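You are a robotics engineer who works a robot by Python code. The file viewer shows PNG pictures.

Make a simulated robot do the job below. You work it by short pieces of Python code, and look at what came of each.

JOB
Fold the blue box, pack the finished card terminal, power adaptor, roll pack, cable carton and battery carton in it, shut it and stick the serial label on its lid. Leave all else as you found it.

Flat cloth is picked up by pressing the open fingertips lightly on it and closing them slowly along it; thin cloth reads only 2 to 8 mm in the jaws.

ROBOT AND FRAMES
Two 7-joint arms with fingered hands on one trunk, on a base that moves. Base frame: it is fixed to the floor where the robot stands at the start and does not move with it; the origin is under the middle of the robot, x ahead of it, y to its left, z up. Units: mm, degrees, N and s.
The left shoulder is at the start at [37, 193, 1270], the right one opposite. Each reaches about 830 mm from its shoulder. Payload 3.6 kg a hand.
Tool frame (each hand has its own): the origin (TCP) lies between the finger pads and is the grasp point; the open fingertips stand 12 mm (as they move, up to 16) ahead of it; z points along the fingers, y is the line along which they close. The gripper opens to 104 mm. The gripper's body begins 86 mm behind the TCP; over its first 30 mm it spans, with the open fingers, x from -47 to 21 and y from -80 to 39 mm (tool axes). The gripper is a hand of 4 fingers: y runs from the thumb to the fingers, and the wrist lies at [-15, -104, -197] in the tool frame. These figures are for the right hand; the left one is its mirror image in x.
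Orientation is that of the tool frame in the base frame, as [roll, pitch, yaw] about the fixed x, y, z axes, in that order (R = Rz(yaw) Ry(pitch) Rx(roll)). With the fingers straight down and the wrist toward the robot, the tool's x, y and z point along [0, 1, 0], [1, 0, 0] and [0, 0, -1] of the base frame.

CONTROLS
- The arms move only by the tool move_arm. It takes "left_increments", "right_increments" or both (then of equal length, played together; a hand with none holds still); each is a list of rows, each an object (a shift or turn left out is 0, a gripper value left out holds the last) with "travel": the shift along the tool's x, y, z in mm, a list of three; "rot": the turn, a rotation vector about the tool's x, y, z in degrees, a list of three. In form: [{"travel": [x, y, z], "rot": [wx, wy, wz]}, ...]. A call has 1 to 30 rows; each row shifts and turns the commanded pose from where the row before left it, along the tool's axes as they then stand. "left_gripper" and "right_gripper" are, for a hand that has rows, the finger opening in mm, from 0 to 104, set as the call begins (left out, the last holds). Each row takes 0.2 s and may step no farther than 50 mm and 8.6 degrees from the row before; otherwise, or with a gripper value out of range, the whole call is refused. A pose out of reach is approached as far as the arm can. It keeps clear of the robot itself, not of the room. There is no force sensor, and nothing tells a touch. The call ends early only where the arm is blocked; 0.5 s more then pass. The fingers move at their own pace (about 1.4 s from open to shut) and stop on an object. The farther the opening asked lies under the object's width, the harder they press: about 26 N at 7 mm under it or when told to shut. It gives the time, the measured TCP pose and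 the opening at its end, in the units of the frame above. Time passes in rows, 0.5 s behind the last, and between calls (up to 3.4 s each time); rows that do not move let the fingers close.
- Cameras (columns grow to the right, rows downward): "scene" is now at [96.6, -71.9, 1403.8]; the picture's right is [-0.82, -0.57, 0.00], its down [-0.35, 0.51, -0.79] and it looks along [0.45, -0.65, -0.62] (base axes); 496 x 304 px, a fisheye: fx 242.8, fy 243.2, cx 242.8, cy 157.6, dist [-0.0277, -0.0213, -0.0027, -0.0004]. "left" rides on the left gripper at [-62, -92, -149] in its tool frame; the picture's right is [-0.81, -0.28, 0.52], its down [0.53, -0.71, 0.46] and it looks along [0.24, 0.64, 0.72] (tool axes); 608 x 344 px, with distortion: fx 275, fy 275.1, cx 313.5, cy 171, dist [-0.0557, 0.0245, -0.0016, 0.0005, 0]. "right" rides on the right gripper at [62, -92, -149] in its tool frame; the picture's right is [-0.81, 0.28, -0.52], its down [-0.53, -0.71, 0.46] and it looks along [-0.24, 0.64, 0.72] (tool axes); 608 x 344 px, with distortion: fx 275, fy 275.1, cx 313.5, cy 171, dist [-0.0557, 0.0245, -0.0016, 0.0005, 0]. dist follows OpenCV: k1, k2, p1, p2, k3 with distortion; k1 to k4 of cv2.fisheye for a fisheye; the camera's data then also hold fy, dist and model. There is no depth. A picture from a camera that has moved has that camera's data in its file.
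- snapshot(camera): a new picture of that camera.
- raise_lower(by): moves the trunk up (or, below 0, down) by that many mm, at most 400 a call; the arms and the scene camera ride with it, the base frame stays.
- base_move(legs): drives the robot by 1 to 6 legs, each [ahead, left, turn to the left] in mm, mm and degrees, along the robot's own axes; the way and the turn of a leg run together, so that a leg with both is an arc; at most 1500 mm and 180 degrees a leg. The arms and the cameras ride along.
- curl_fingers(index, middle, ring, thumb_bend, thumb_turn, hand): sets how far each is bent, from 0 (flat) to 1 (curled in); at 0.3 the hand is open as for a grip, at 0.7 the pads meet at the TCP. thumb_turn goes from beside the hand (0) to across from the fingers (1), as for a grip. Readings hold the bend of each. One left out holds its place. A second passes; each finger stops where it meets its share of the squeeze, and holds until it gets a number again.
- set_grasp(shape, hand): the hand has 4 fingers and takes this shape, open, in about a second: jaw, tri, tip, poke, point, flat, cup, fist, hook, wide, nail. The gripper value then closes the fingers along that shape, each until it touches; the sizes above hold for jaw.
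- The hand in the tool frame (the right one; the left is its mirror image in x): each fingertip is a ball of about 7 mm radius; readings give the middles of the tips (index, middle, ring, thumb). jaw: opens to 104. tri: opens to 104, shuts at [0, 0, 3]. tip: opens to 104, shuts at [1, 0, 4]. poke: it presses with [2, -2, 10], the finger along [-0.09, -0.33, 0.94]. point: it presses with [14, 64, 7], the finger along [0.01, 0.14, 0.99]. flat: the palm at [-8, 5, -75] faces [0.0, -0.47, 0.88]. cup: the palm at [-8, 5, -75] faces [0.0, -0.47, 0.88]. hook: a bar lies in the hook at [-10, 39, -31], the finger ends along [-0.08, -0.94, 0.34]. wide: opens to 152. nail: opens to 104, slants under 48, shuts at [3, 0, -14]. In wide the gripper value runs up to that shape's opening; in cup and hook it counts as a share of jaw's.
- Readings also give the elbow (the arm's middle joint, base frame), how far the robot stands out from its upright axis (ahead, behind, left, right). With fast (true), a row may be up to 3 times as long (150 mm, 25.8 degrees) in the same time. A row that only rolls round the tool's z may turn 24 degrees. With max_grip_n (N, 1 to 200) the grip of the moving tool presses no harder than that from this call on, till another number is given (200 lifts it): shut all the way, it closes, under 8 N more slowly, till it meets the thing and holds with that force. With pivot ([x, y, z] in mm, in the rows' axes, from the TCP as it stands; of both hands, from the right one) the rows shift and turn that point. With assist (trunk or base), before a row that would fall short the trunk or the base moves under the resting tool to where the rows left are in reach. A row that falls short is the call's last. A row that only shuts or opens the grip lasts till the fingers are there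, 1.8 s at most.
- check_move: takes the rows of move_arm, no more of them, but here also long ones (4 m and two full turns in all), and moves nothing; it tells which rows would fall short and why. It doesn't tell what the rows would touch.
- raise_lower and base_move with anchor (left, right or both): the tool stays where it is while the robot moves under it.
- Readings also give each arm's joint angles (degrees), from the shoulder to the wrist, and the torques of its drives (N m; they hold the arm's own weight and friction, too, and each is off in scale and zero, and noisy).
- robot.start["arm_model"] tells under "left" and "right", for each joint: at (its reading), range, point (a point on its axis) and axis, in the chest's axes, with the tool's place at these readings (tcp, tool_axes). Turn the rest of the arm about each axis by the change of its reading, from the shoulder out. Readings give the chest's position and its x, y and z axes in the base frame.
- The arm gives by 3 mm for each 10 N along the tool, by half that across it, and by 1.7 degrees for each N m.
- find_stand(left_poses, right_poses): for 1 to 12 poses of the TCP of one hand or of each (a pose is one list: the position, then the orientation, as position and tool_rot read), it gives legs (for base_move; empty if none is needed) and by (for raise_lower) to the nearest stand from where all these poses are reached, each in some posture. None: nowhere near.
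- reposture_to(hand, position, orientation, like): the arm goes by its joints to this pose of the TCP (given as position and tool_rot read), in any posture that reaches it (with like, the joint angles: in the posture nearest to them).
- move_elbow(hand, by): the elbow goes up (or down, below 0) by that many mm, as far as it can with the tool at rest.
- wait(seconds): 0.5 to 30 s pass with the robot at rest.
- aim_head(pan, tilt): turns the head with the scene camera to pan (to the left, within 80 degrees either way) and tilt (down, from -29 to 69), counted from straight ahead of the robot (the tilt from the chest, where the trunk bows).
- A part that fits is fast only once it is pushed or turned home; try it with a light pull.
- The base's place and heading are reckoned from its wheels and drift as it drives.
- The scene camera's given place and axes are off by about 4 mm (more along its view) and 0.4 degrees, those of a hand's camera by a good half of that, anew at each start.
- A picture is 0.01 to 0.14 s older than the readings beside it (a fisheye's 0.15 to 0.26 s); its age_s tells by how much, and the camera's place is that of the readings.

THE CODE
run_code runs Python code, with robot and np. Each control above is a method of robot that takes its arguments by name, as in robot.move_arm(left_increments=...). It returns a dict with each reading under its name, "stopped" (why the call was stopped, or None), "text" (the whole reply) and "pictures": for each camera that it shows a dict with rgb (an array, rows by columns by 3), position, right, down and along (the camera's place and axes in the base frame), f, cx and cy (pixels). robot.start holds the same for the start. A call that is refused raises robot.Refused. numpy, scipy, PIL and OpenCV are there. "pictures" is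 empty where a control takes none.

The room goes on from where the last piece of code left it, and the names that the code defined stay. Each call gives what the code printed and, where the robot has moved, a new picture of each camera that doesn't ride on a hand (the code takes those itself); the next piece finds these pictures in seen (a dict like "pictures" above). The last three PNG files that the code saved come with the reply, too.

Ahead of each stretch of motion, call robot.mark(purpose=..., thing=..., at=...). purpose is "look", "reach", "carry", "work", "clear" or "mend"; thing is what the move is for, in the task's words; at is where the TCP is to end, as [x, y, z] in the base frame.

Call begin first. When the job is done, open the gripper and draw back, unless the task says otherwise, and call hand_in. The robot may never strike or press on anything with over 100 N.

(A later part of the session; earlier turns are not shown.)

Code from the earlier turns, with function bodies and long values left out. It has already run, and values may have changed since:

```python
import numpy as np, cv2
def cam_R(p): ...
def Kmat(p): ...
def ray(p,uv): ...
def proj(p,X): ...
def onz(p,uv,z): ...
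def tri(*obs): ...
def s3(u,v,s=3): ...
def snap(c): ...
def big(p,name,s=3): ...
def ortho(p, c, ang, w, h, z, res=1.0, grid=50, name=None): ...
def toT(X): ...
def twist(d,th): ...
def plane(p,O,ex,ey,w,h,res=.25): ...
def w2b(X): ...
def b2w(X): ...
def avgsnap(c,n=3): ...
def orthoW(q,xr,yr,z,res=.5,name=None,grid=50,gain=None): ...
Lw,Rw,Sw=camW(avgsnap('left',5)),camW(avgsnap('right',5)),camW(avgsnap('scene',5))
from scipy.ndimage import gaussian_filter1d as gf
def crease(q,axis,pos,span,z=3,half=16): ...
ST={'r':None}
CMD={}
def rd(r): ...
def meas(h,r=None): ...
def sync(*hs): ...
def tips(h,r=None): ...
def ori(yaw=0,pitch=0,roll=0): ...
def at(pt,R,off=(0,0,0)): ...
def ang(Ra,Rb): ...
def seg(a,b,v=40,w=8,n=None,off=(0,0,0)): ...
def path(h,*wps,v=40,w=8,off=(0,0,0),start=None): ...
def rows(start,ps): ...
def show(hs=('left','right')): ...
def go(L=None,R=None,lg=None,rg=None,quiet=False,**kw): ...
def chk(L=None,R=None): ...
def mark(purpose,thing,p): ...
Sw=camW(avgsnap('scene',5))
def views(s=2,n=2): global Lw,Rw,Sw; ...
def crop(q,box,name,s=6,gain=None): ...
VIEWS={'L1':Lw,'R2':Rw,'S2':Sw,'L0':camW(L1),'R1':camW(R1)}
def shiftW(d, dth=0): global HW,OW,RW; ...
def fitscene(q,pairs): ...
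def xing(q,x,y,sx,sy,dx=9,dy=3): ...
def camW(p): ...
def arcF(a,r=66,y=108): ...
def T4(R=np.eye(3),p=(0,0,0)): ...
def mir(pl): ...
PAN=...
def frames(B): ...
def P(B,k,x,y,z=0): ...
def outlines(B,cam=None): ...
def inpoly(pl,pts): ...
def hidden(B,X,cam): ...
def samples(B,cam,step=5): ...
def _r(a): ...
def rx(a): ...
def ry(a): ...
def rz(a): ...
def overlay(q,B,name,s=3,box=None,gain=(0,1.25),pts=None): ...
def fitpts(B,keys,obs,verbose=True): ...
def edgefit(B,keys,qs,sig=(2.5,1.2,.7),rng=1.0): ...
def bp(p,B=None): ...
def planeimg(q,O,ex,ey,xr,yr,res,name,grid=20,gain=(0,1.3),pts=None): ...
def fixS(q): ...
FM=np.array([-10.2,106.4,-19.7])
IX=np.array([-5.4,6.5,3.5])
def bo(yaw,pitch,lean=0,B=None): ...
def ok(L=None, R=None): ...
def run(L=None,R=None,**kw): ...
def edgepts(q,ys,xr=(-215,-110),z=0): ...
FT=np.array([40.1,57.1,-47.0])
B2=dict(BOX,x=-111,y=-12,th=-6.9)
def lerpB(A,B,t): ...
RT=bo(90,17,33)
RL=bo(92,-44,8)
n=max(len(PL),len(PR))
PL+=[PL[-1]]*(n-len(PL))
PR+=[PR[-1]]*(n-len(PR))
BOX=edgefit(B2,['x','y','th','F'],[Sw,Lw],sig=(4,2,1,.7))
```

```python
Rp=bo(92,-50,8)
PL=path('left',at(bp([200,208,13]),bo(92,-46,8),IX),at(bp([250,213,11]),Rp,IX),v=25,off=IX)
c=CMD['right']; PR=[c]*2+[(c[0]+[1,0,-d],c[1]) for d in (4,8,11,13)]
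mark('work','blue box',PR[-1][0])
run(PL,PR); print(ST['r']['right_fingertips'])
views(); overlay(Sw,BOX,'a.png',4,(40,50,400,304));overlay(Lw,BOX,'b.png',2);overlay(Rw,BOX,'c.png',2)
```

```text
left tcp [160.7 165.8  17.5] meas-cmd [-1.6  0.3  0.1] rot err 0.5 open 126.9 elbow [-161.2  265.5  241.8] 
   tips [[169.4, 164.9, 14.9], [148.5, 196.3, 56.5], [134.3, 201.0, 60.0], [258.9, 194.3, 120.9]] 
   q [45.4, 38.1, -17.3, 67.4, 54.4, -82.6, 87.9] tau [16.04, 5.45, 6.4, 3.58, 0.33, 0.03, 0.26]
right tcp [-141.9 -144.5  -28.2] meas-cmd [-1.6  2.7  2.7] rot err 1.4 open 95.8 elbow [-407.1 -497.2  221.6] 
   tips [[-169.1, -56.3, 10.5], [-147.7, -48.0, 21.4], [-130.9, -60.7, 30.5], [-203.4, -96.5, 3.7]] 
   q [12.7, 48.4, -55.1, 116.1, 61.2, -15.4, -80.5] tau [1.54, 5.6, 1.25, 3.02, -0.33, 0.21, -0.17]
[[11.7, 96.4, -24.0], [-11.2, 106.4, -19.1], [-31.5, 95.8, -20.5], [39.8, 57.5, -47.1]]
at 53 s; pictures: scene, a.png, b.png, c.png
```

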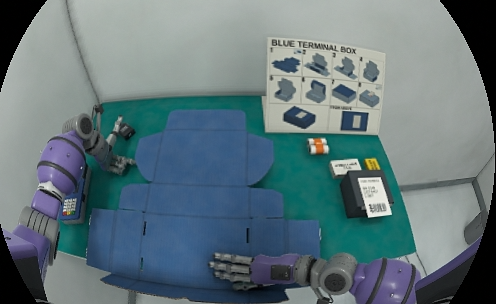

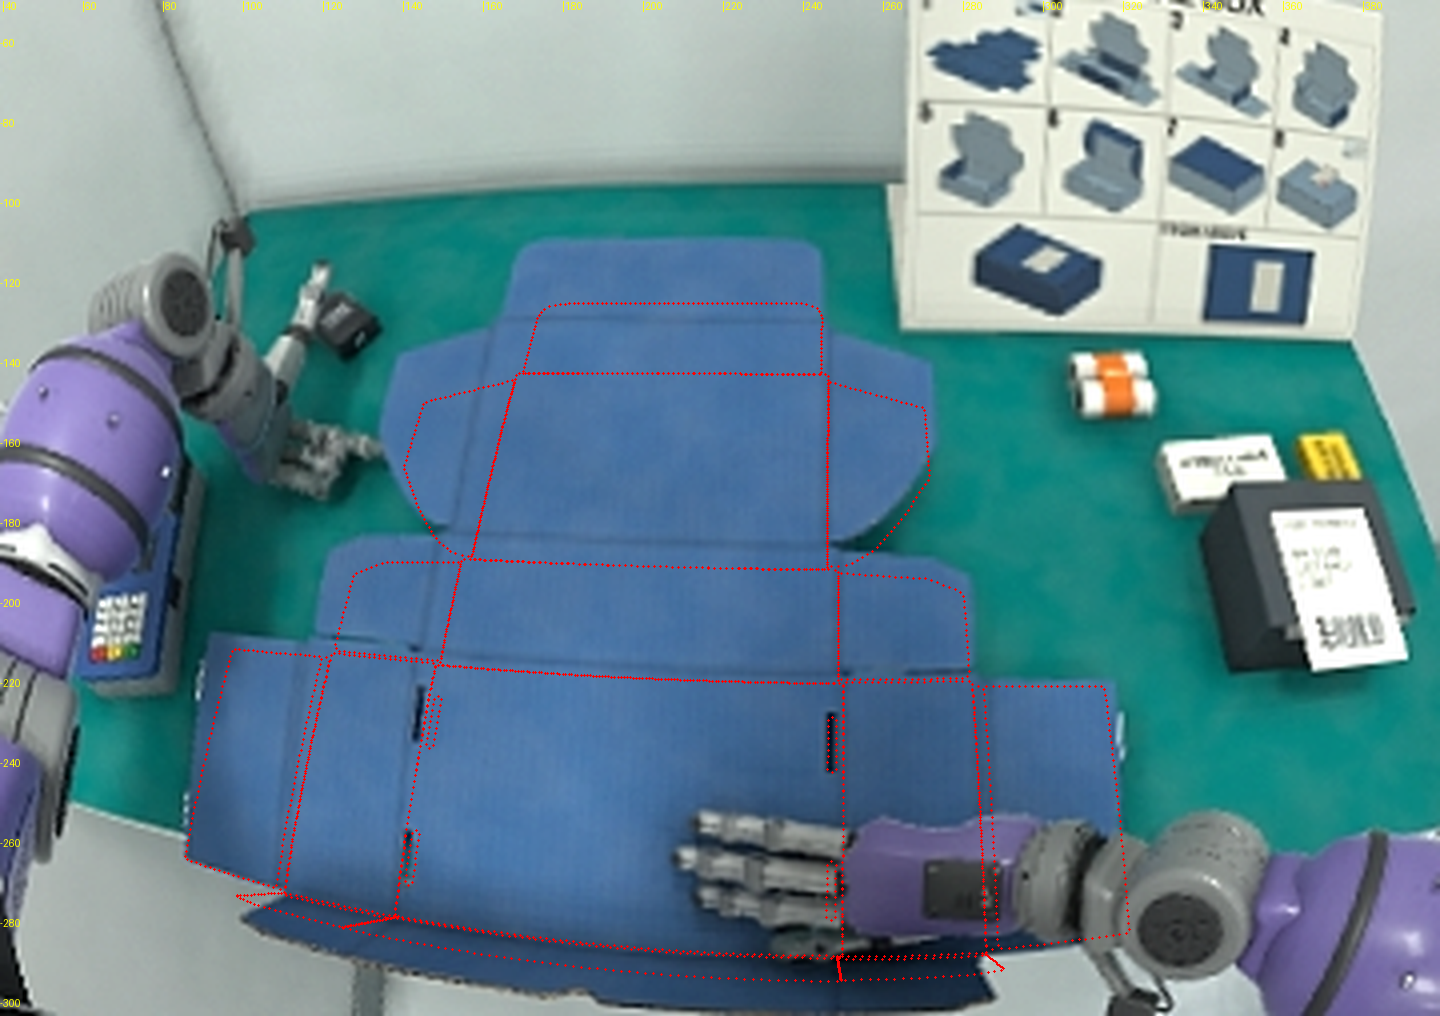

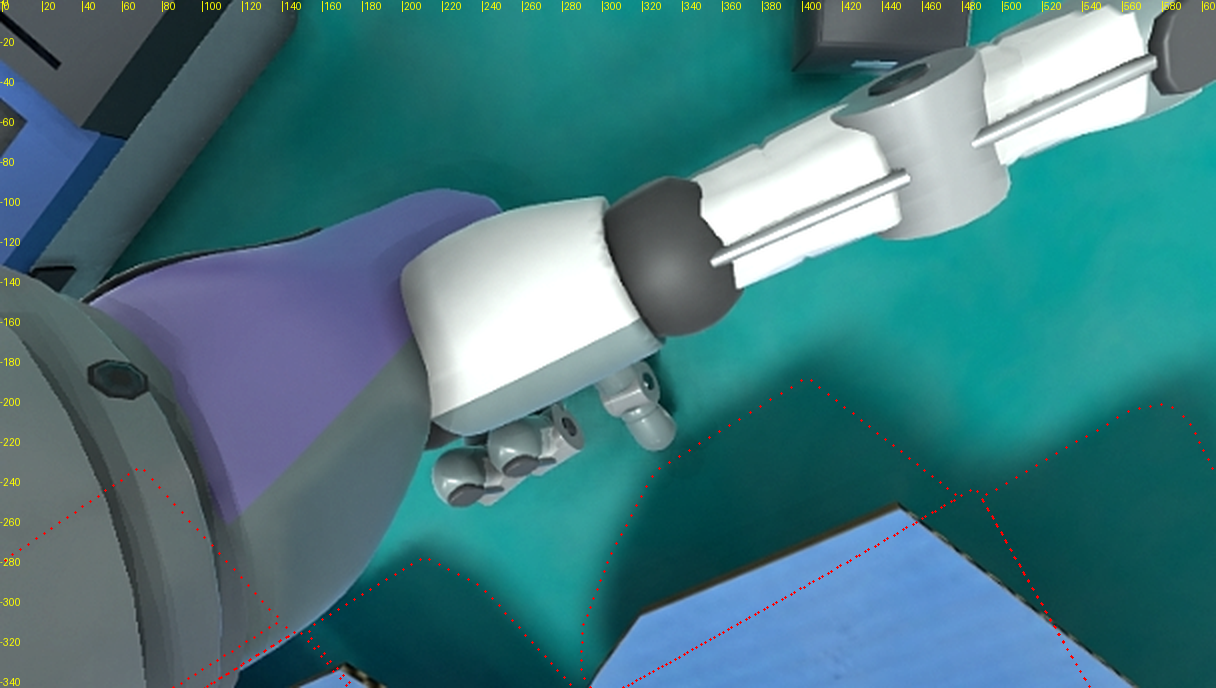

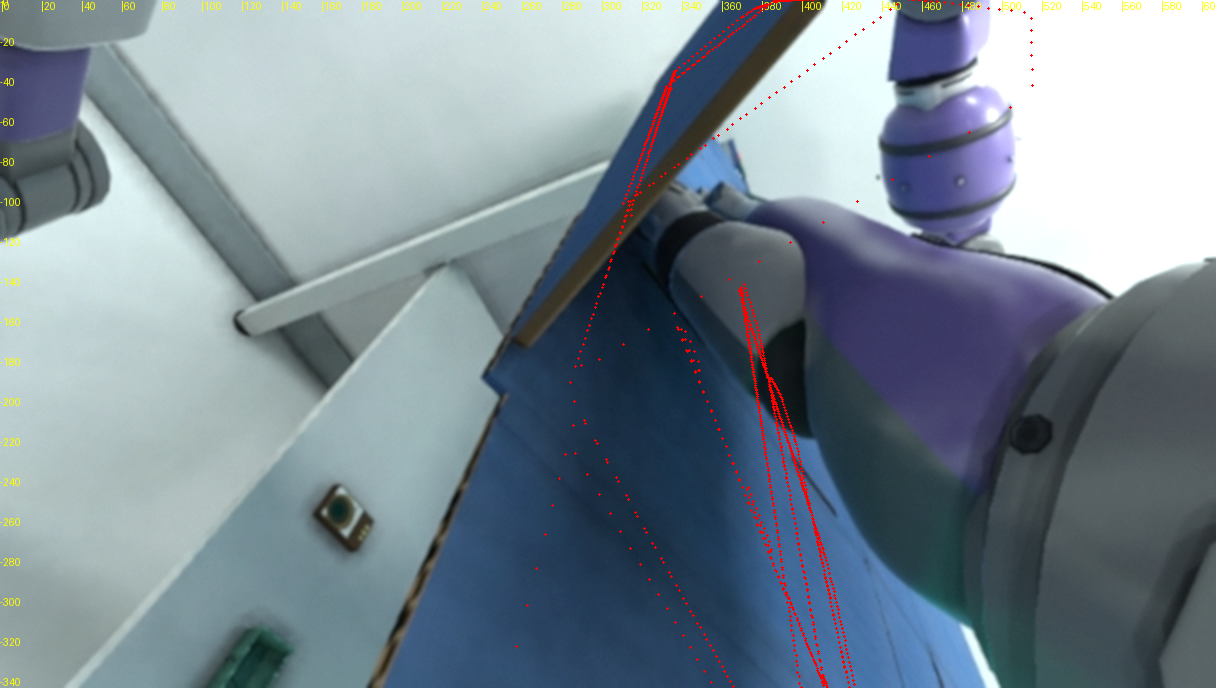

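```python
def twolink(a,b,l1,l2,hint):
    d=b-a; L=min(np.linalg.norm(d),l1+l2-1e-3); u=d/np.linalg.norm(d); x=(l1*l1-l2*l2+L*L)/(2*L); h=np.sqrt(max(l1*l1-x*x,0))
    n=hint-u*(hint@u); n/=np.linalg.norm(n)+1e-9; return a+u*x+n*h
def handpts(h,tp=None):
    m=np.array([-1,1,1.]) if h=='left' else np.ones(3)
    tp=np.array(ST['r'][h+'_fingertips'] if tp is None else tp,float)*m
    caps=[]
    for nm,mcp,t in zip(('index','middle','ring'),([11,28,-77],[-10,31,-80],[-30,26,-80]),tp[:3]):
        mcp=np.array(mcp,float); u=t-mcp; pip=twolink(mcp,t,45,42 if np.linalg.norm(u)>70 else 36,np.array([0,u[2],-u[1]]))
        caps+=[(nm+'1',mcp,pip,8),(nm+'2',pip,t+(pip-t)*.3,8),(nm+'T',t+(pip-t)*.15,t,7),('palm',np.array([-15+(mcp[0]+10)*.7,-52,-122]),mcp+[0,-8,-6],15)]
    cmc=np.array([8,-35,-95.]); u=tp[3]-cmc; hint=np.array([0,-u[2],u[1]]) if abs(u[0])<25 else np.array([1,-.5,0.])
    mc_=twolink(cmc,tp[3],45,60 if np.linalg.norm(u)>80 else 48,hint)
    caps+=[('thumb1',cmc,mc_,13),('thumb2',mc_,tp[3]+(mc_-tp[3])*.3,9),('thumbT',tp[3]+(mc_-tp[3])*.15,tp[3],7),
      ('flange',np.array([-15,-64,-142.]),np.array([-15,-70,-150.]),34),('wrist',np.array([-15,-104,-197.]),np.array([-15,-103,-196.]),48),
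      ('cam',np.array([64,-97,-155.]),np.array([67,-103,-162.]),19),('cam',np.array([15,-68,-148.]),np.array([64,-97,-155.]),7)]
    Ps=[];Rs=[];Ns=[]
    for nm,a,b,r in caps:
        n=max(2,int(np.linalg.norm(b-a)/4)+1); Ps.append((a+np.linspace(0,1,n)[:,None]*(b-a))*m); Rs+=[r]*n; Ns+=[nm]*n
    return np.vstack(Ps),np.array(Rs,float),np.array(Ns)
def polydist(pl,x):
    pl=np.array(pl,float); e=np.roll(pl,-1,0)-pl; w=x[:,None,:2]-pl[None]; t=np.clip((w*e).sum(2)/(e*e).sum(1),0,1)
    d=np.linalg.norm(w-t[...,None]*e,axis=2).min(1); d[inpoly(pl,x[:,:2])]=0
    return np.hypot(d,x[:,2])-1.5
OBST={'terminal':([-15,333,0],[185,432,62]),'dispenser':([-120,-540,0],[35,-405,85])}
def clear(h,pose,B,tp=None,lim=6,skip=()):
    Ps,Rs,Ns=handpts(h,tp); X=pose[0]+Ps@pose[1].T; F=frames(B); out={}
    def add(k,d):
        for nm in set(Ns[d<lim]):
            if (nm,k) not in skip and nm not in skip: out[nm+'/'+k]=round(float(d[Ns==nm].min()))
    for k,v in PAN.items():
        x=(X-F[k][:3,3])@F[k][:3,:3]; add(k,polydist(v[3],x)-Rs)
    add('table',np.hypot(np.maximum(-165+.12*X[:,1]-X[:,0],0),np.maximum(X[:,2],0))-Rs+np.where(X[:,2]<-40,99,0))
    add('wall',(462-.12*X[:,0]-X[:,1])-Rs-25)
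    for k,(lo,hi) in OBST.items(): add(k,np.linalg.norm(np.maximum(np.maximum(lo-X,X-hi),0),axis=1)-Rs)
    return dict(sorted(out.items()))
def handgap(pl,pr,tl=None,tr=None):
    A,Ra,Na=handpts('left',tl); Bb,Rb,Nb=handpts('right',tr); A=pl[0]+A@pl[1].T; Bb=pr[0]+Bb@pr[1].T
    D=np.linalg.norm(A[:,None]-Bb[None],axis=2)-Ra[:,None]-Rb[None]; i,j=np.unravel_index(D.argmin(),D.shape); return round(D[i,j]),Na[i],Nb[j]
RG=np.array([27,8,0.]); TL3=[[-5.4,6.5,3.5],[11,7,4],[27,8,0],[-107.6,-42.9,-88.1]]
def lidpose(a,r=158,y=138):
    lean=np.interp(a,[15,50,90,150],[12,30,30,5]); pitch=np.interp(a,[15,90,150],[-72,-72,-52]); yaw=np.interp(a,[15,50,90,150],[90,86,72,80])
    return at(bp([86.5+r*np.cos(np.radians(a)),y,1.5+r*np.sin(np.radians(a))]),bo(yaw,pitch,lean),RG)
Rf=bo(90,17); hold=at(bp([-14,-45,8]),Rf,FM)
for a in (15,30,50,70,90,110,130,146):
    b=dict(BOX,B=a-7,lid=19,DL=6); print(a,clear('left',lidpose(a),b,TL3),clear('right',hold,b,lim=3,skip=('indexT','middleT','ringT','index2','middle2','ring2')),lidpose(a)[0]+lidpose(a)[1]@[15,-104,-197])
print(ok([lidpose(a) for a in (15,30,50,70,90,110,130,146)]))
```

```text
15 {'middle1/DL': 6, 'middle2/DL': 3, 'middleT/DL': 3, 'ring1/DL': 6, 'ring2/DL': 3, 'ringT/DL': -1} {} [146.2 248.1 208.6]
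30 {'middle2/DL': 5, 'middleT/DL': 5, 'ring2/DL': 3, 'ringT/DL': -1} {} [112.9 252.5 243.7]
50 {'ring2/DL': 3, 'ringT/DL': -1} {} [ 54.9 260.  278.8]
70 {'ring2/DL': 3, 'ringT/DL': -1} {} [ 23.  260.7 315.4]
90 {'ring2/DL': 4, 'ringT/DL': -1} {} [-16.2 260.2 333.8]
110 {'ring2/DL': 2, 'ringT/DL': -1} {} [-63.9 249.7 338.2]
130 {'ring2/DL': 1, 'ringT/DL': -1} {} [-100.1  235.   323.6]
146 {'middleT/DL': 4, 'ring2/DL': 1, 'ringT/DL': -1} {'palm/DR': -2} [-116.8  219.9  299.2]
True
at 53 s; pictures: scene
```

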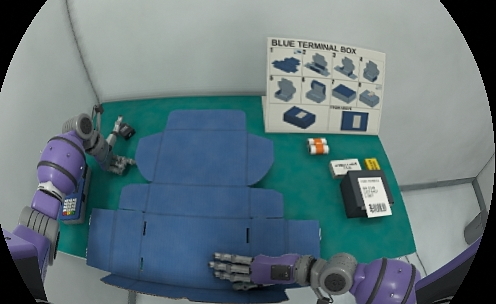

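```python
mark('work','blue box',lidpose(14)[0])
rd(robot.curl_fingers(index=0.7,middle=0.7,ring=0.7,hand='left'))
PL=path('left',at(bp([232,192,20]),bo(91,-60,10),RG),lidpose(13),v=22,off=RG)
PRa=path('right',at(bp([-18,-45,15]),bo(90,17,10),FM),at(bp([-14,-45,6]),Rf,FM),at(bp([-14,-45,-1]),Rf,FM)+(4,),v=10,off=FM)
run(PL,[CMD['right']]*len(PL)+PRa); print(ST['r']['left_fingertips'])
views(); B1=edgefit(dict(BOX,B=14,lid=5),['x','y','th','F','B','lid','DL'],[Sw,Lw]); overlay(Sw,B1,'a.png',4,(40,50,400,304));overlay(Lw,B1,'b.png',2);overlay(Rw,B1,'c.png',2)
```

```text
left tcp [172.1  86.5  50.9] meas-cmd [-0.8 -0.9  0.8] rot err 0.3 open 132.0 elbow [-141.  233.  235.] 
   tips [[179.6, 84.1, 41.8], [162.9, 86.9, 42.3], [147.9, 93.1, 37.7], [272.6, 142.4, 139.9]] 
   q [49.1, 30.7, -11.7, 57.9, 68.3, -83.9, 75.9] tau [18.83, 4.84, 5.91, 4.21, 0.92, -0.06, 0.23]
right tcp [-152.6 -141.2  -45.8] meas-cmd [0.5 3.9 5.1] rot err 1.5 open 0.0 elbow [-366.3 -480.6  207.5] 
   tips [[-153.0, -55.9, 10.5], [-130.3, -48.6, 10.2], [-108.1, -61.7, 10.5], [-187.7, -97.3, 16.4]] 
   q [21.7, 43.3, -53.0, 106.7, 83.5, -39.2, -70.5] tau [3.82, 5.45, 2.42, 2.14, -0.62, 0.04, 0.18]
[[-5.7, 9.6, 4.6], [10.7, 5.9, 2.9], [27.1, 8.3, -0.5], [-108.0, -42.7, -87.5]]
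{'x': -109.8, 'y': -5.4, 'th': -8.9, 'F': 74.3, 'B': 13.5, 'lid': 3.0, 'DL': -5.9}
at 57 s; pictures: scene, a.png, b.png, c.png
```

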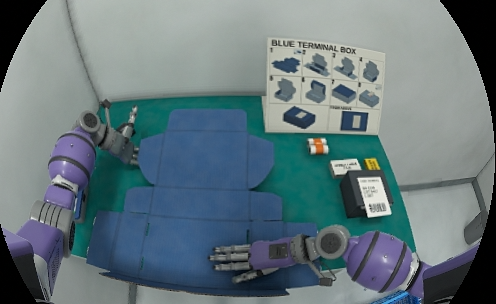

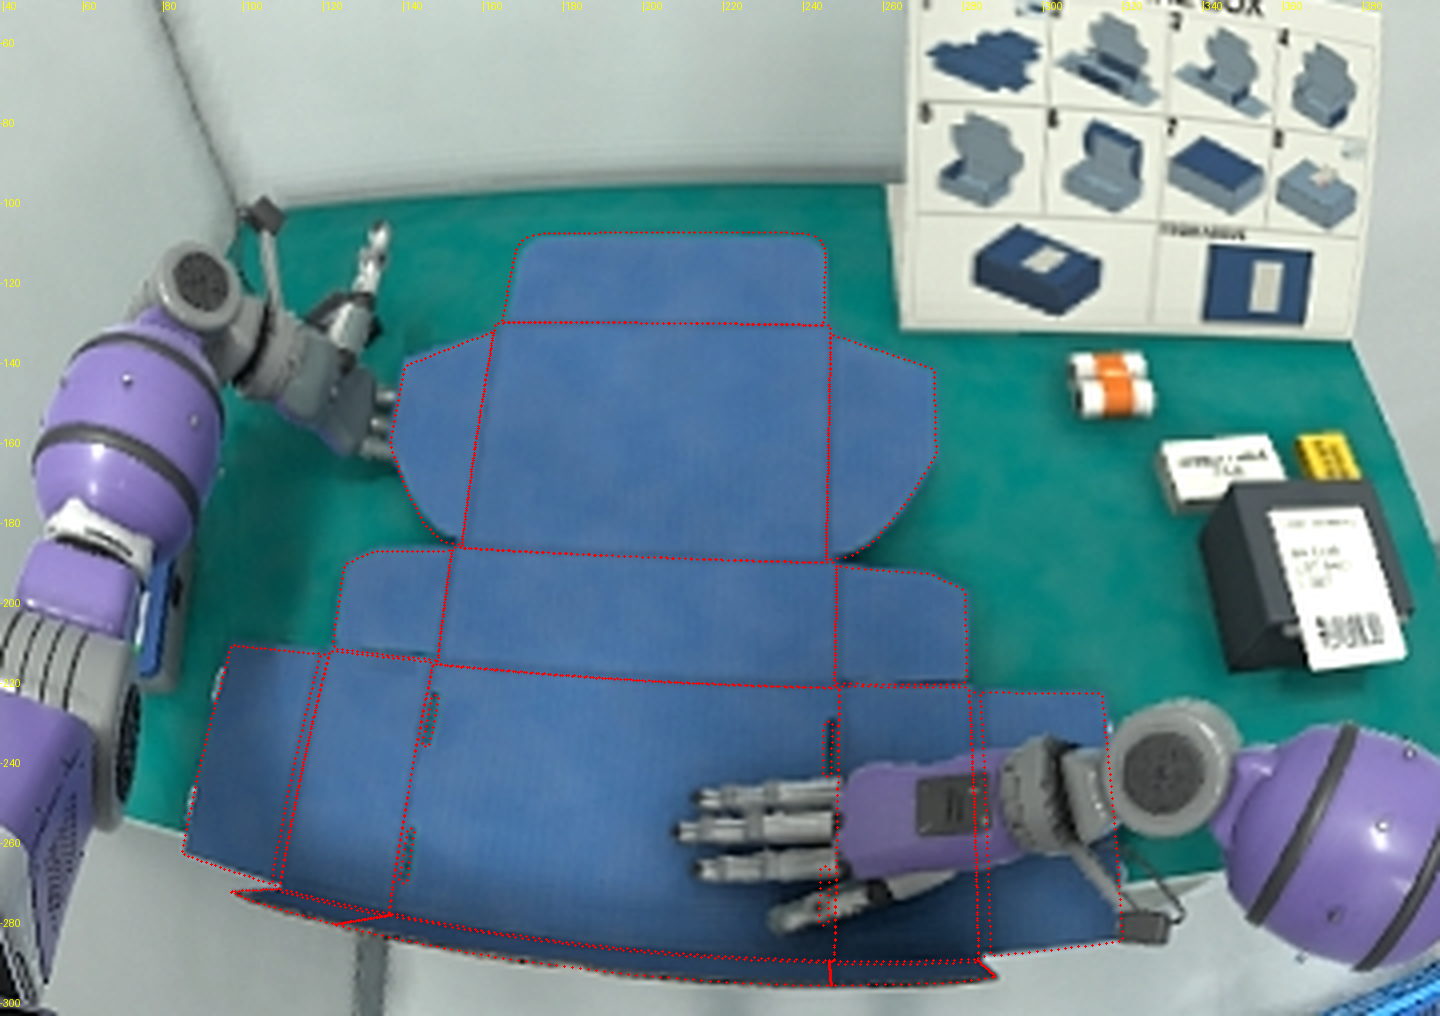

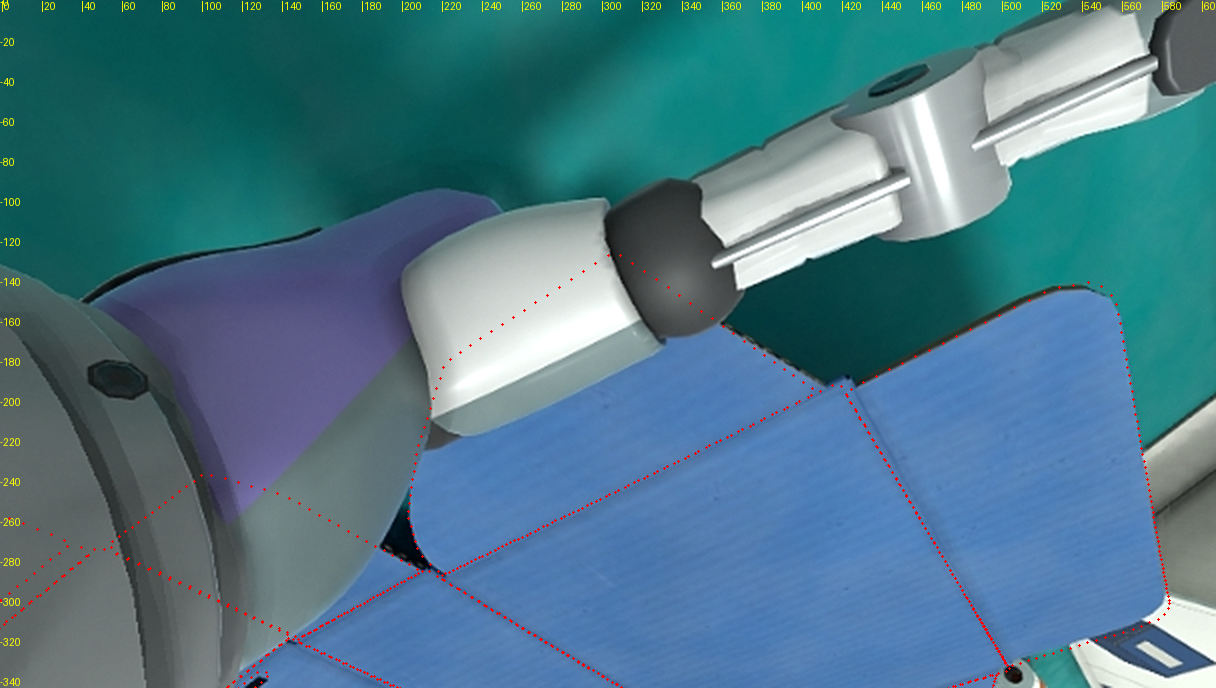

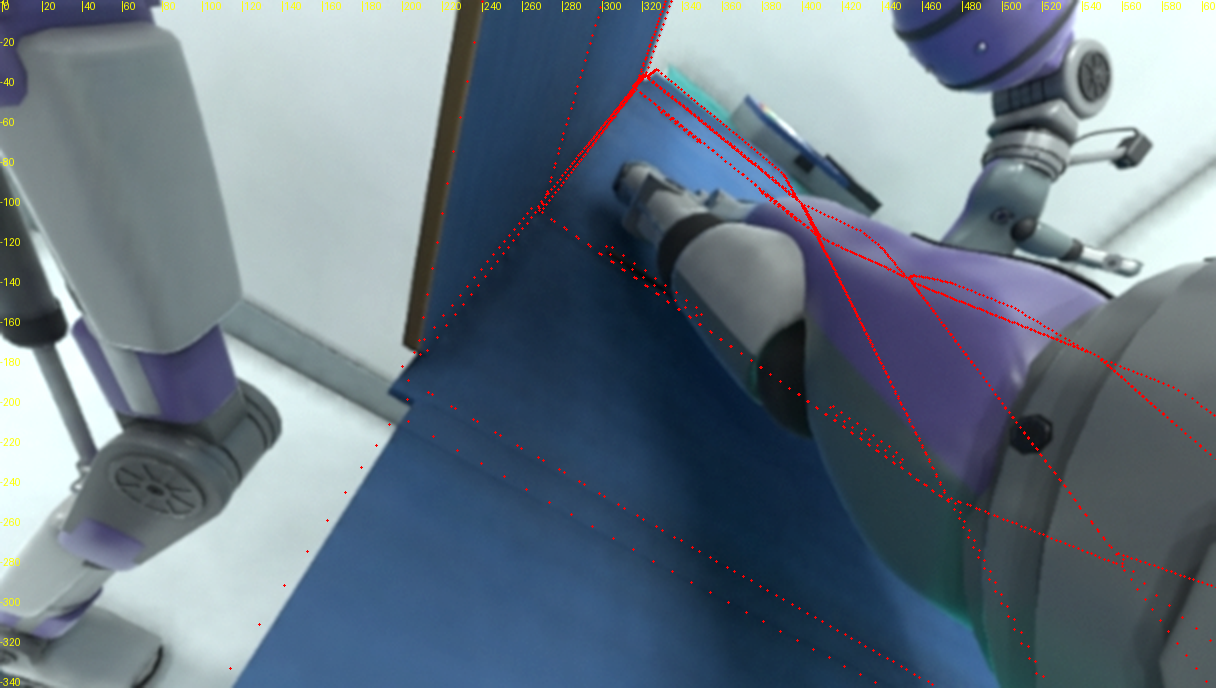

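```python
BOX.update(x=-109.8,y=-6,th=-8.8,B=13.5,lid=3)
PL=[lidpose(a) for a in (19,27,36,45,54,63,72,81,90)]
mark('work','blue box',PL[-1][0])
run(PL,[(CMD['right'][0]+[0,0,-3],CMD['right'][1])]); print(ST['r']['left_fingertips'],ST['r']['stands out'])
views(); B1=edgefit(dict(BOX,B=86,lid=12,DL=4),['x','y','th','F','B','lid','DL'],[Sw,Lw,Rw],sig=(4,2,1,.7)); overlay(Sw,B1,'a.png',4,(40,50,400,304));overlay(Lw,B1,'b.png',2);overlay(Rw,B1,'c.png',2)
```

```text
left tcp [ 11.3 106.2 179.2] meas-cmd [-1.4  2.4  0.7] rot err 0.5 open 130.6 elbow [-282.1  332.8  245.9] 
   tips [[18.9, 101.7, 175.4], [5.9, 108.9, 167.1], [-3.3, 119.9, 161.4], [89.5, 126.7, 300.0]] 
   q [13.3, 48.9, 11.7, 115.4, 82.6, -87.8, 78.8] tau [8.9, 7.22, 6.89, 2.41, 0.91, -0.11, 0.12]
right tcp [-152.8 -138.7  -46.8] meas-cmd [0.2 6.3 7.1] rot err 2.6 open 0.0 elbow [-361.5 -482.2  206.4] 
   tips [[-154.3, -55.2, 8.0], [-129.4, -46.8, 7.7], [-109.5, -60.3, 7.0], [-188.5, -96.0, 15.9]] 
   q [21.6, 43.0, -52.8, 106.2, 85.2, -39.1, -72.4] tau [2.16, 8.78, 2.01, -0.8, -1.79, -0.42, 0.24]
[[-6.0, 6.6, 3.7], [11.0, 6.7, 4.0], [25.6, 7.8, -1.0], [-108.0, -42.7, -87.5]] [461.0, 260.0, 512.0, 466.0]
{'x': -110.6, 'y': -7.5, 'th': -8.3, 'F': 75.1, 'B': 85.7, 'lid': 10.7, 'DL': 8.8}
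at 59 s; pictures: scene, a.png, b.png, c.png
```

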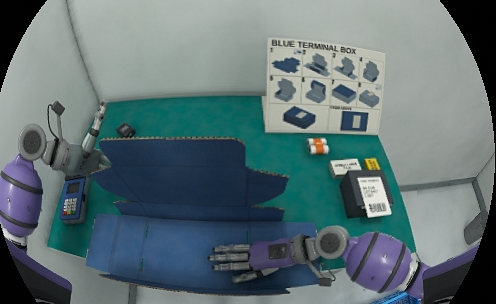

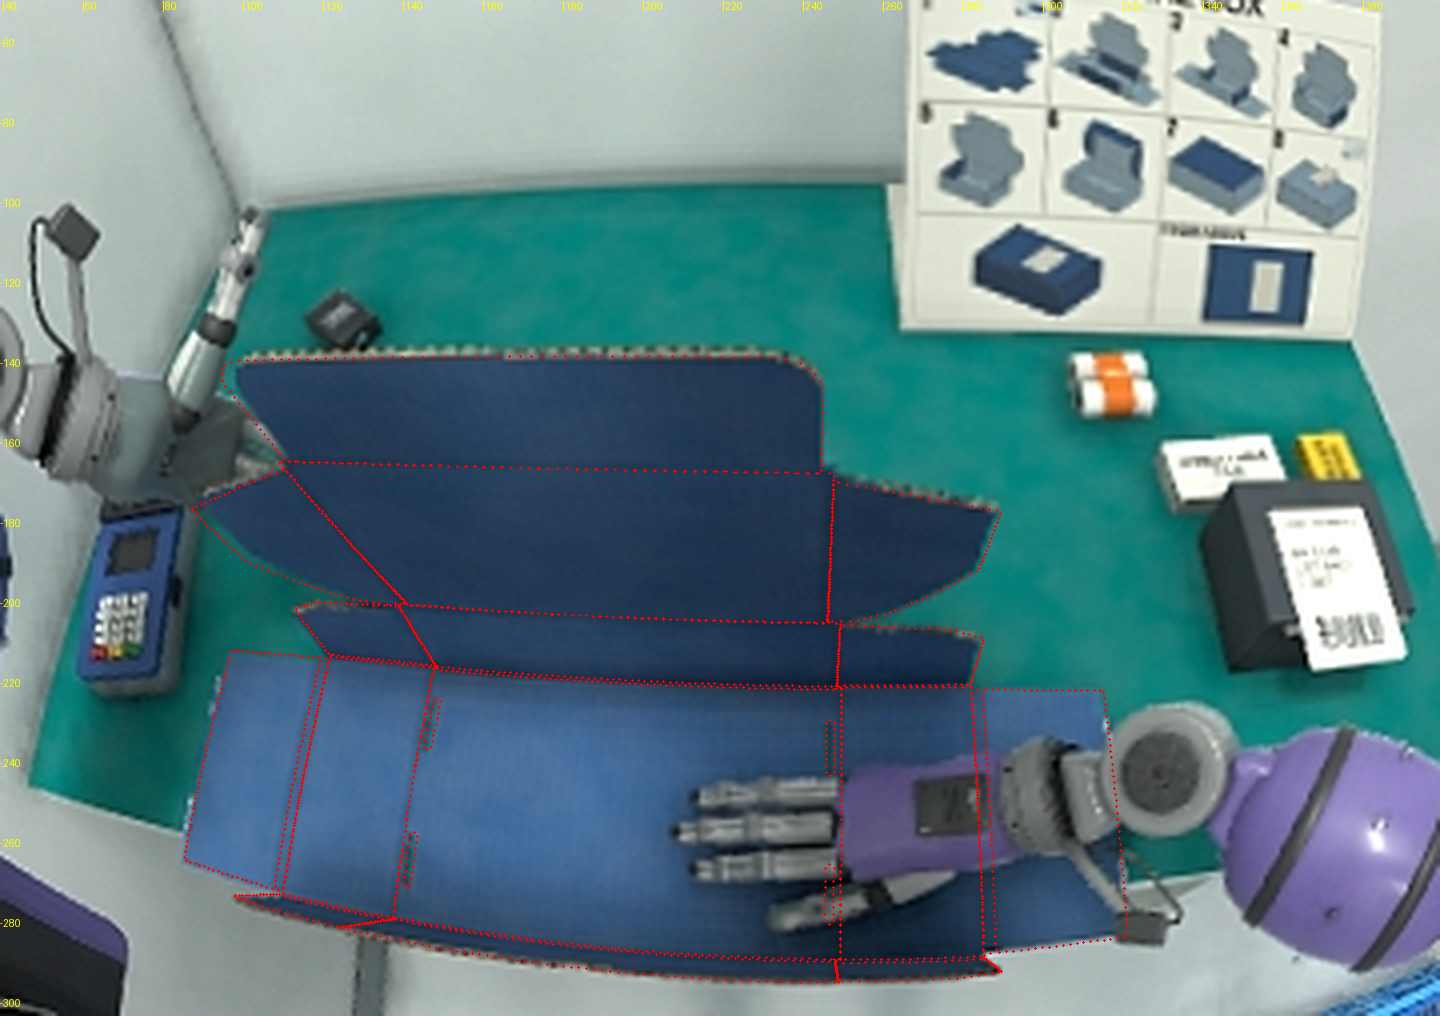

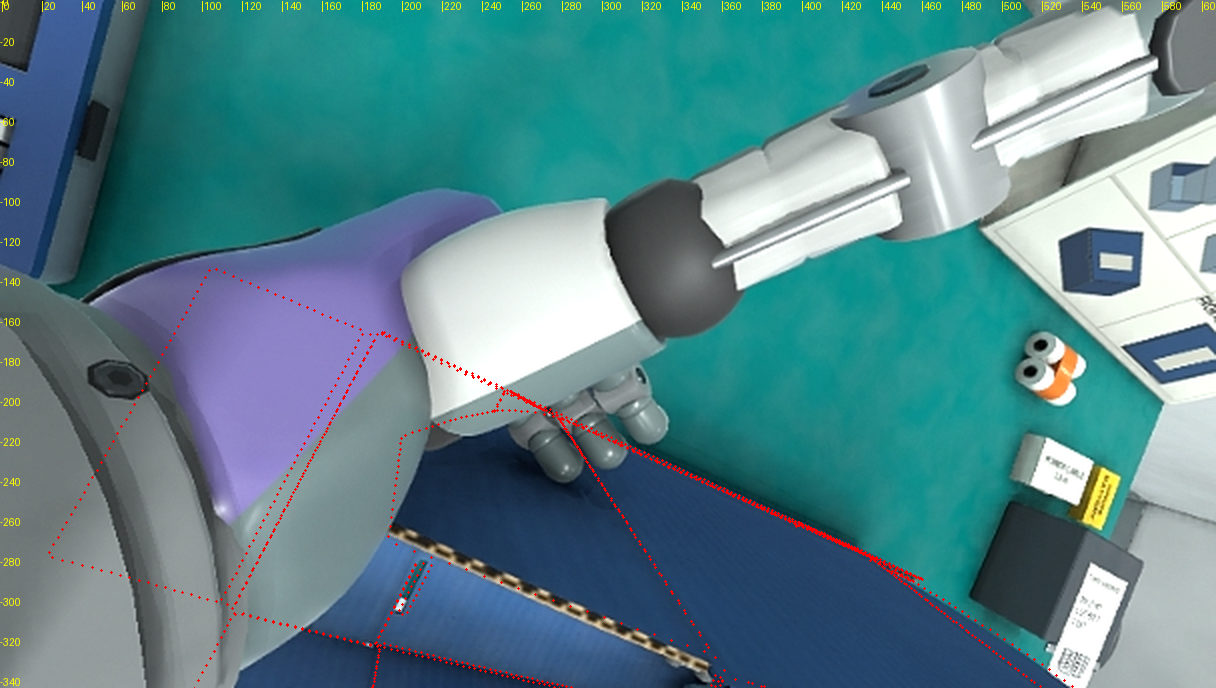

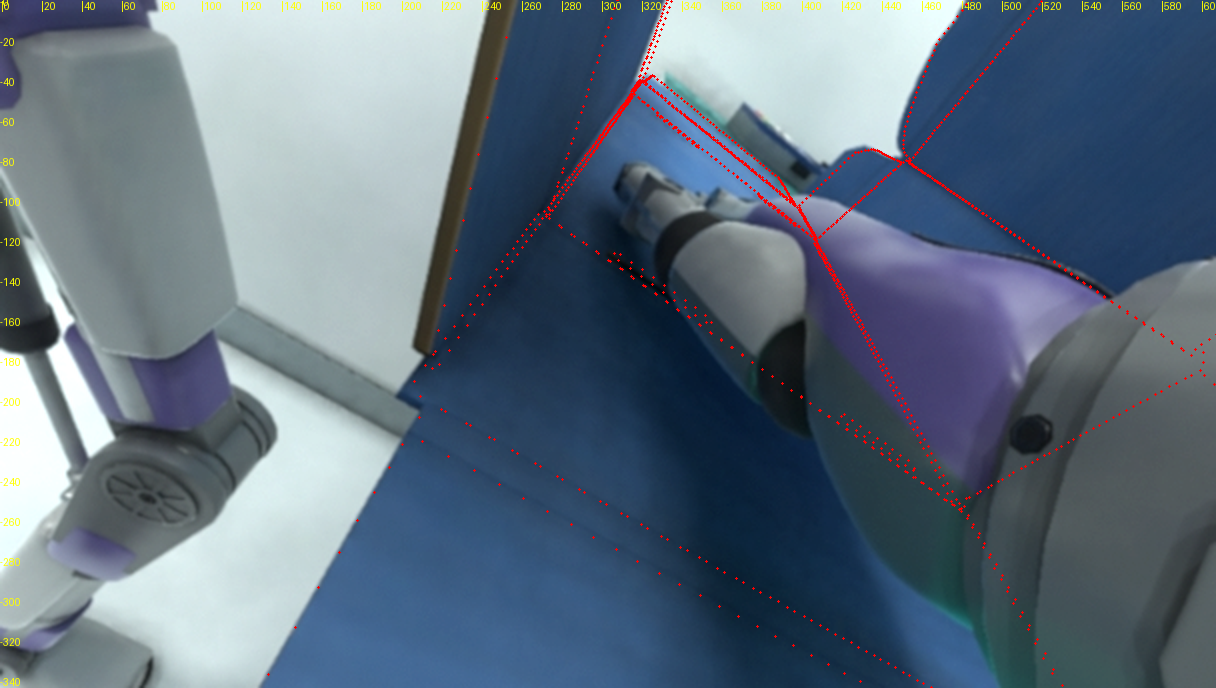

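```python
BOX=B1
PL=[lidpose(a) for a in (99,108,117,126,134,141)]
mark('work','blue box',PL[-1][0])
run(PL); print(ST['r']['stands out'])
views(); B1=edgefit(dict(BOX,B=134,lid=15,DL=8),['x','y','th','B','lid','DL','tuck'],[Sw,Lw,Rw],sig=(4,2,1,.7)); overlay(Sw,B1,'a.png',4,(40,50,400,304));overlay(Lw,B1,'b.png',2);overlay(Rw,B1,'c.png',2)
```

```text
left tcp [-104.3  122.6  111.4] meas-cmd [-0.4  1.5  0.1] rot err 0.7 open 130.6 elbow [-372.7  348.7  256.5] 
   tips [[-97.3, 121.2, 104.9], [-113.1, 126.8, 102.1], [-126.2, 136.2, 105.4], [-0.7, 131.3, 213.1]] 
   q [-12.5, 48.0, 19.6, 134.7, 67.2, -92.8, 100.1] tau [2.05, 5.4, 5.54, 2.74, 0.38, -0.32, 0.18]
[370.0, 260.0, 507.0, 466.0]
{'x': -111.8, 'y': -0.8, 'th': -8.2, 'B': 134.0, 'lid': 14.4, 'DL': 11.5, 'tuck': 11.1}
at 61 s; pictures: scene, a.png, b.png, c.png
```

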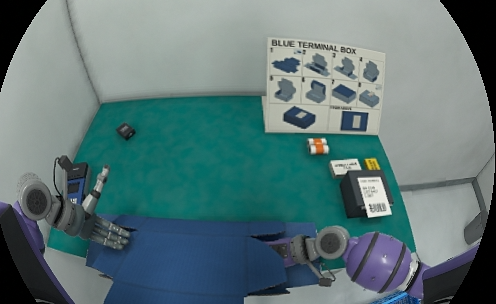

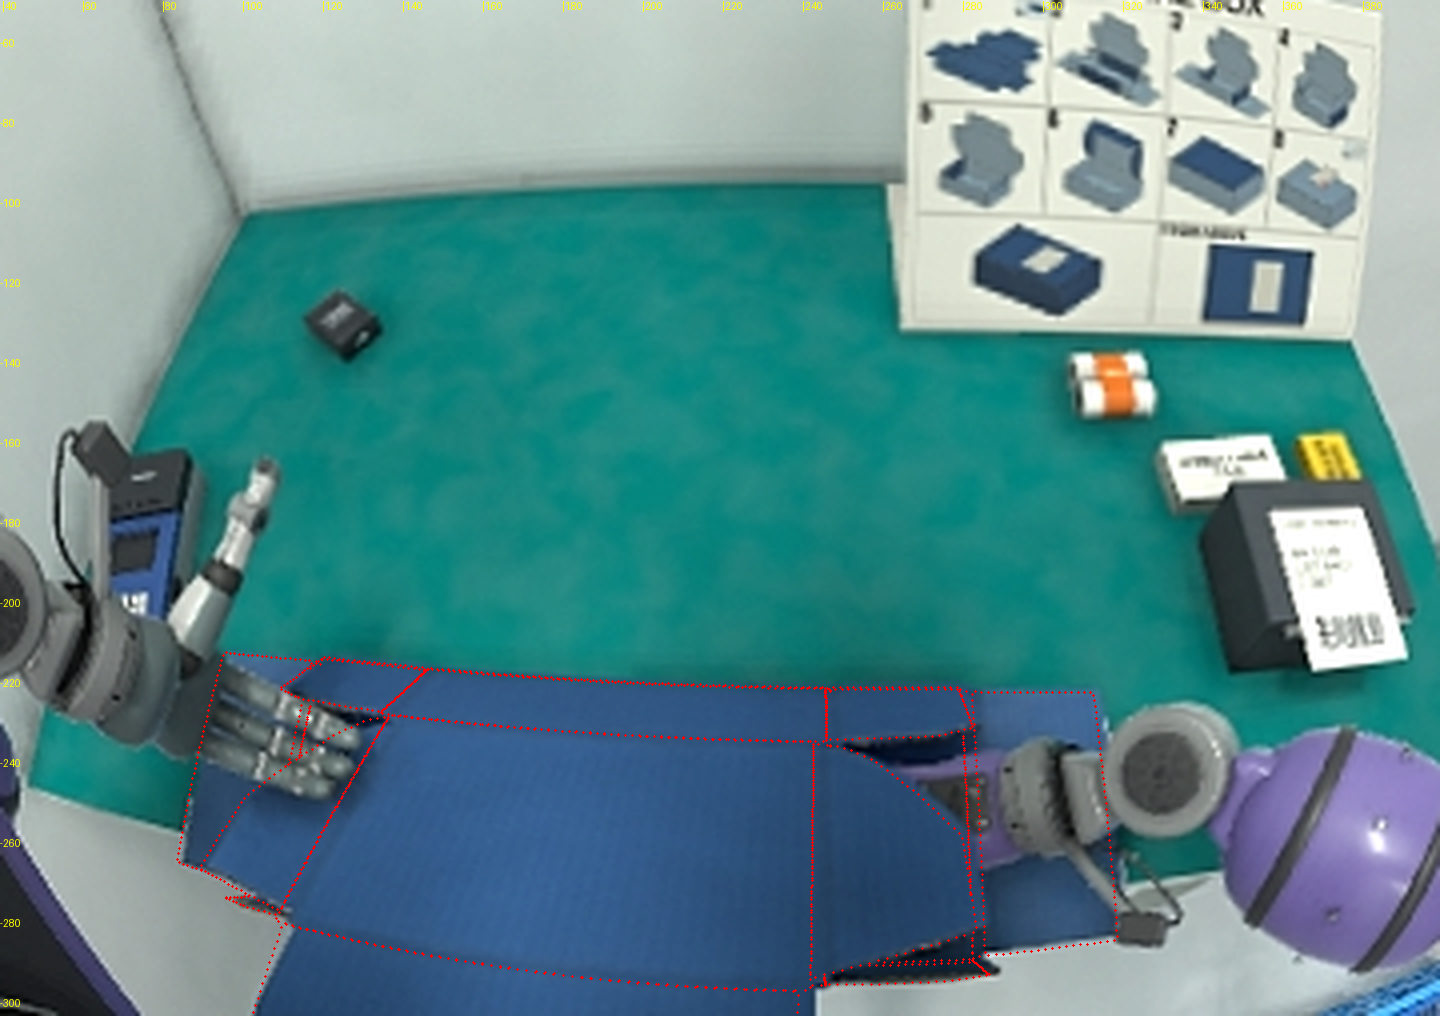

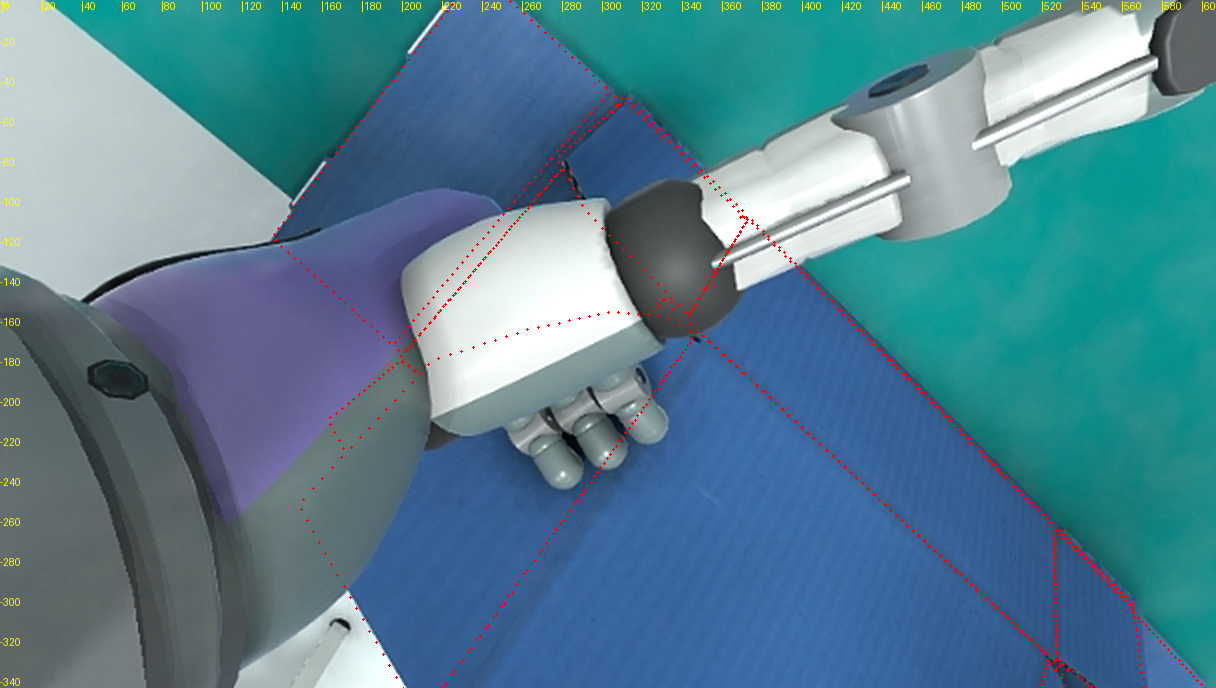

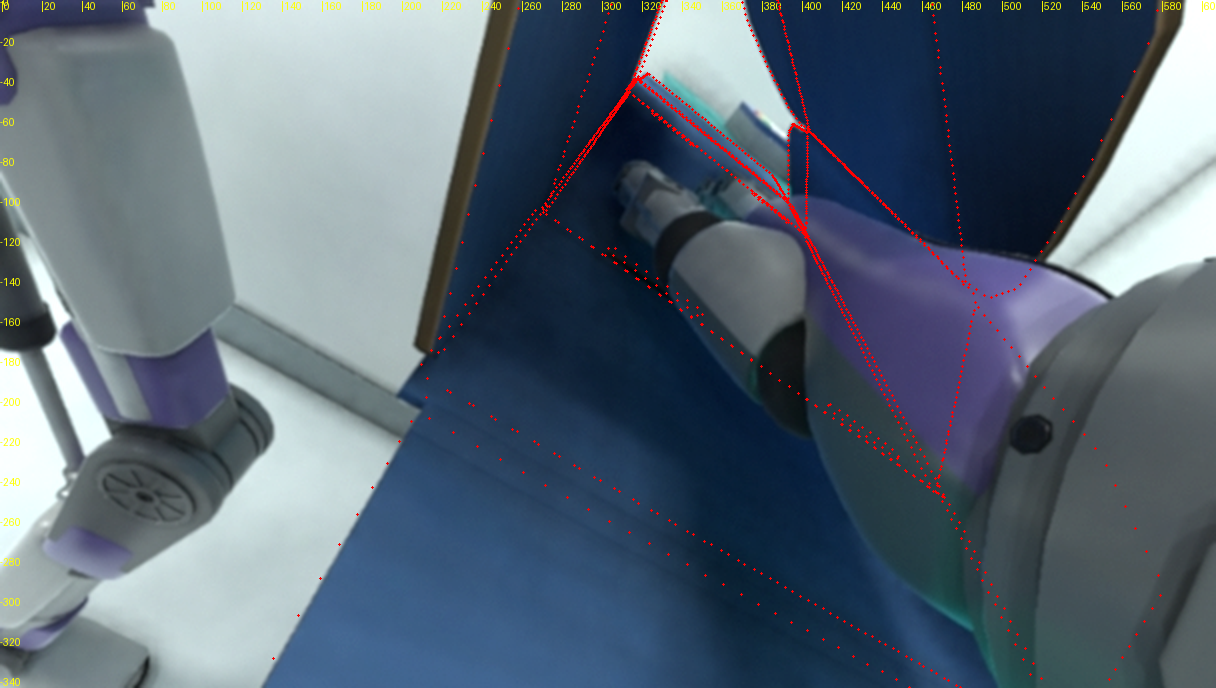

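```python
Re=bo(88,-40,8)
PL=[lidpose(a) for a in (130,118,106,94,84)]
PL+=path('left',at(bp([128,178,105]),bo(82,-55,20),RG),at(bp([118,203,48]),Re,RG),start=PL[-1],v=28,off=RG)
for p_ in PL[5:]: print(clear('left',p_,dict(BOX,B=88,lid=3,DL=0)))
mark('reach','blue box',PL[-1][0])
run(PL)
views(); B1=edgefit(dict(BOX,B=88,lid=4,DL=2),['x','y','th','F','B','lid','DL','tuck'],[Sw,Lw,Rw],sig=(4,2,1,.7)); overlay(Sw,B1,'a.png',4,(40,50,400,304));overlay(Lw,B1,'b.png',2);overlay(Rw,B1,'c.png',2)
```

```text
{}
{}
{}
{}
{}
{}
left tcp [ 59.8 167.9  57.6] meas-cmd [-0.3  2.4  0.8] rot err 0.6 open 130.6 elbow [-245.   323.6  243. ] 
   tips [[67.1, 169.3, 51.4], [50.5, 172.4, 48.8], [35.9, 179.3, 52.7], [156.4, 172.6, 166.2]] 
   q [23.8, 48.8, -10.0, 104.9, 50.5, -91.0, 104.4] tau [11.6, 6.29, 7.07, 3.02, 0.09, -0.03, 0.18]
{'x': -112.4, 'y': -6.1, 'th': -8.0, 'F': 76.1, 'B': 88.0, 'lid': 4.0, 'DL': 7.6, 'tuck': 4.2}
at 64 s; pictures: scene, a.png, b.png, c.png
```

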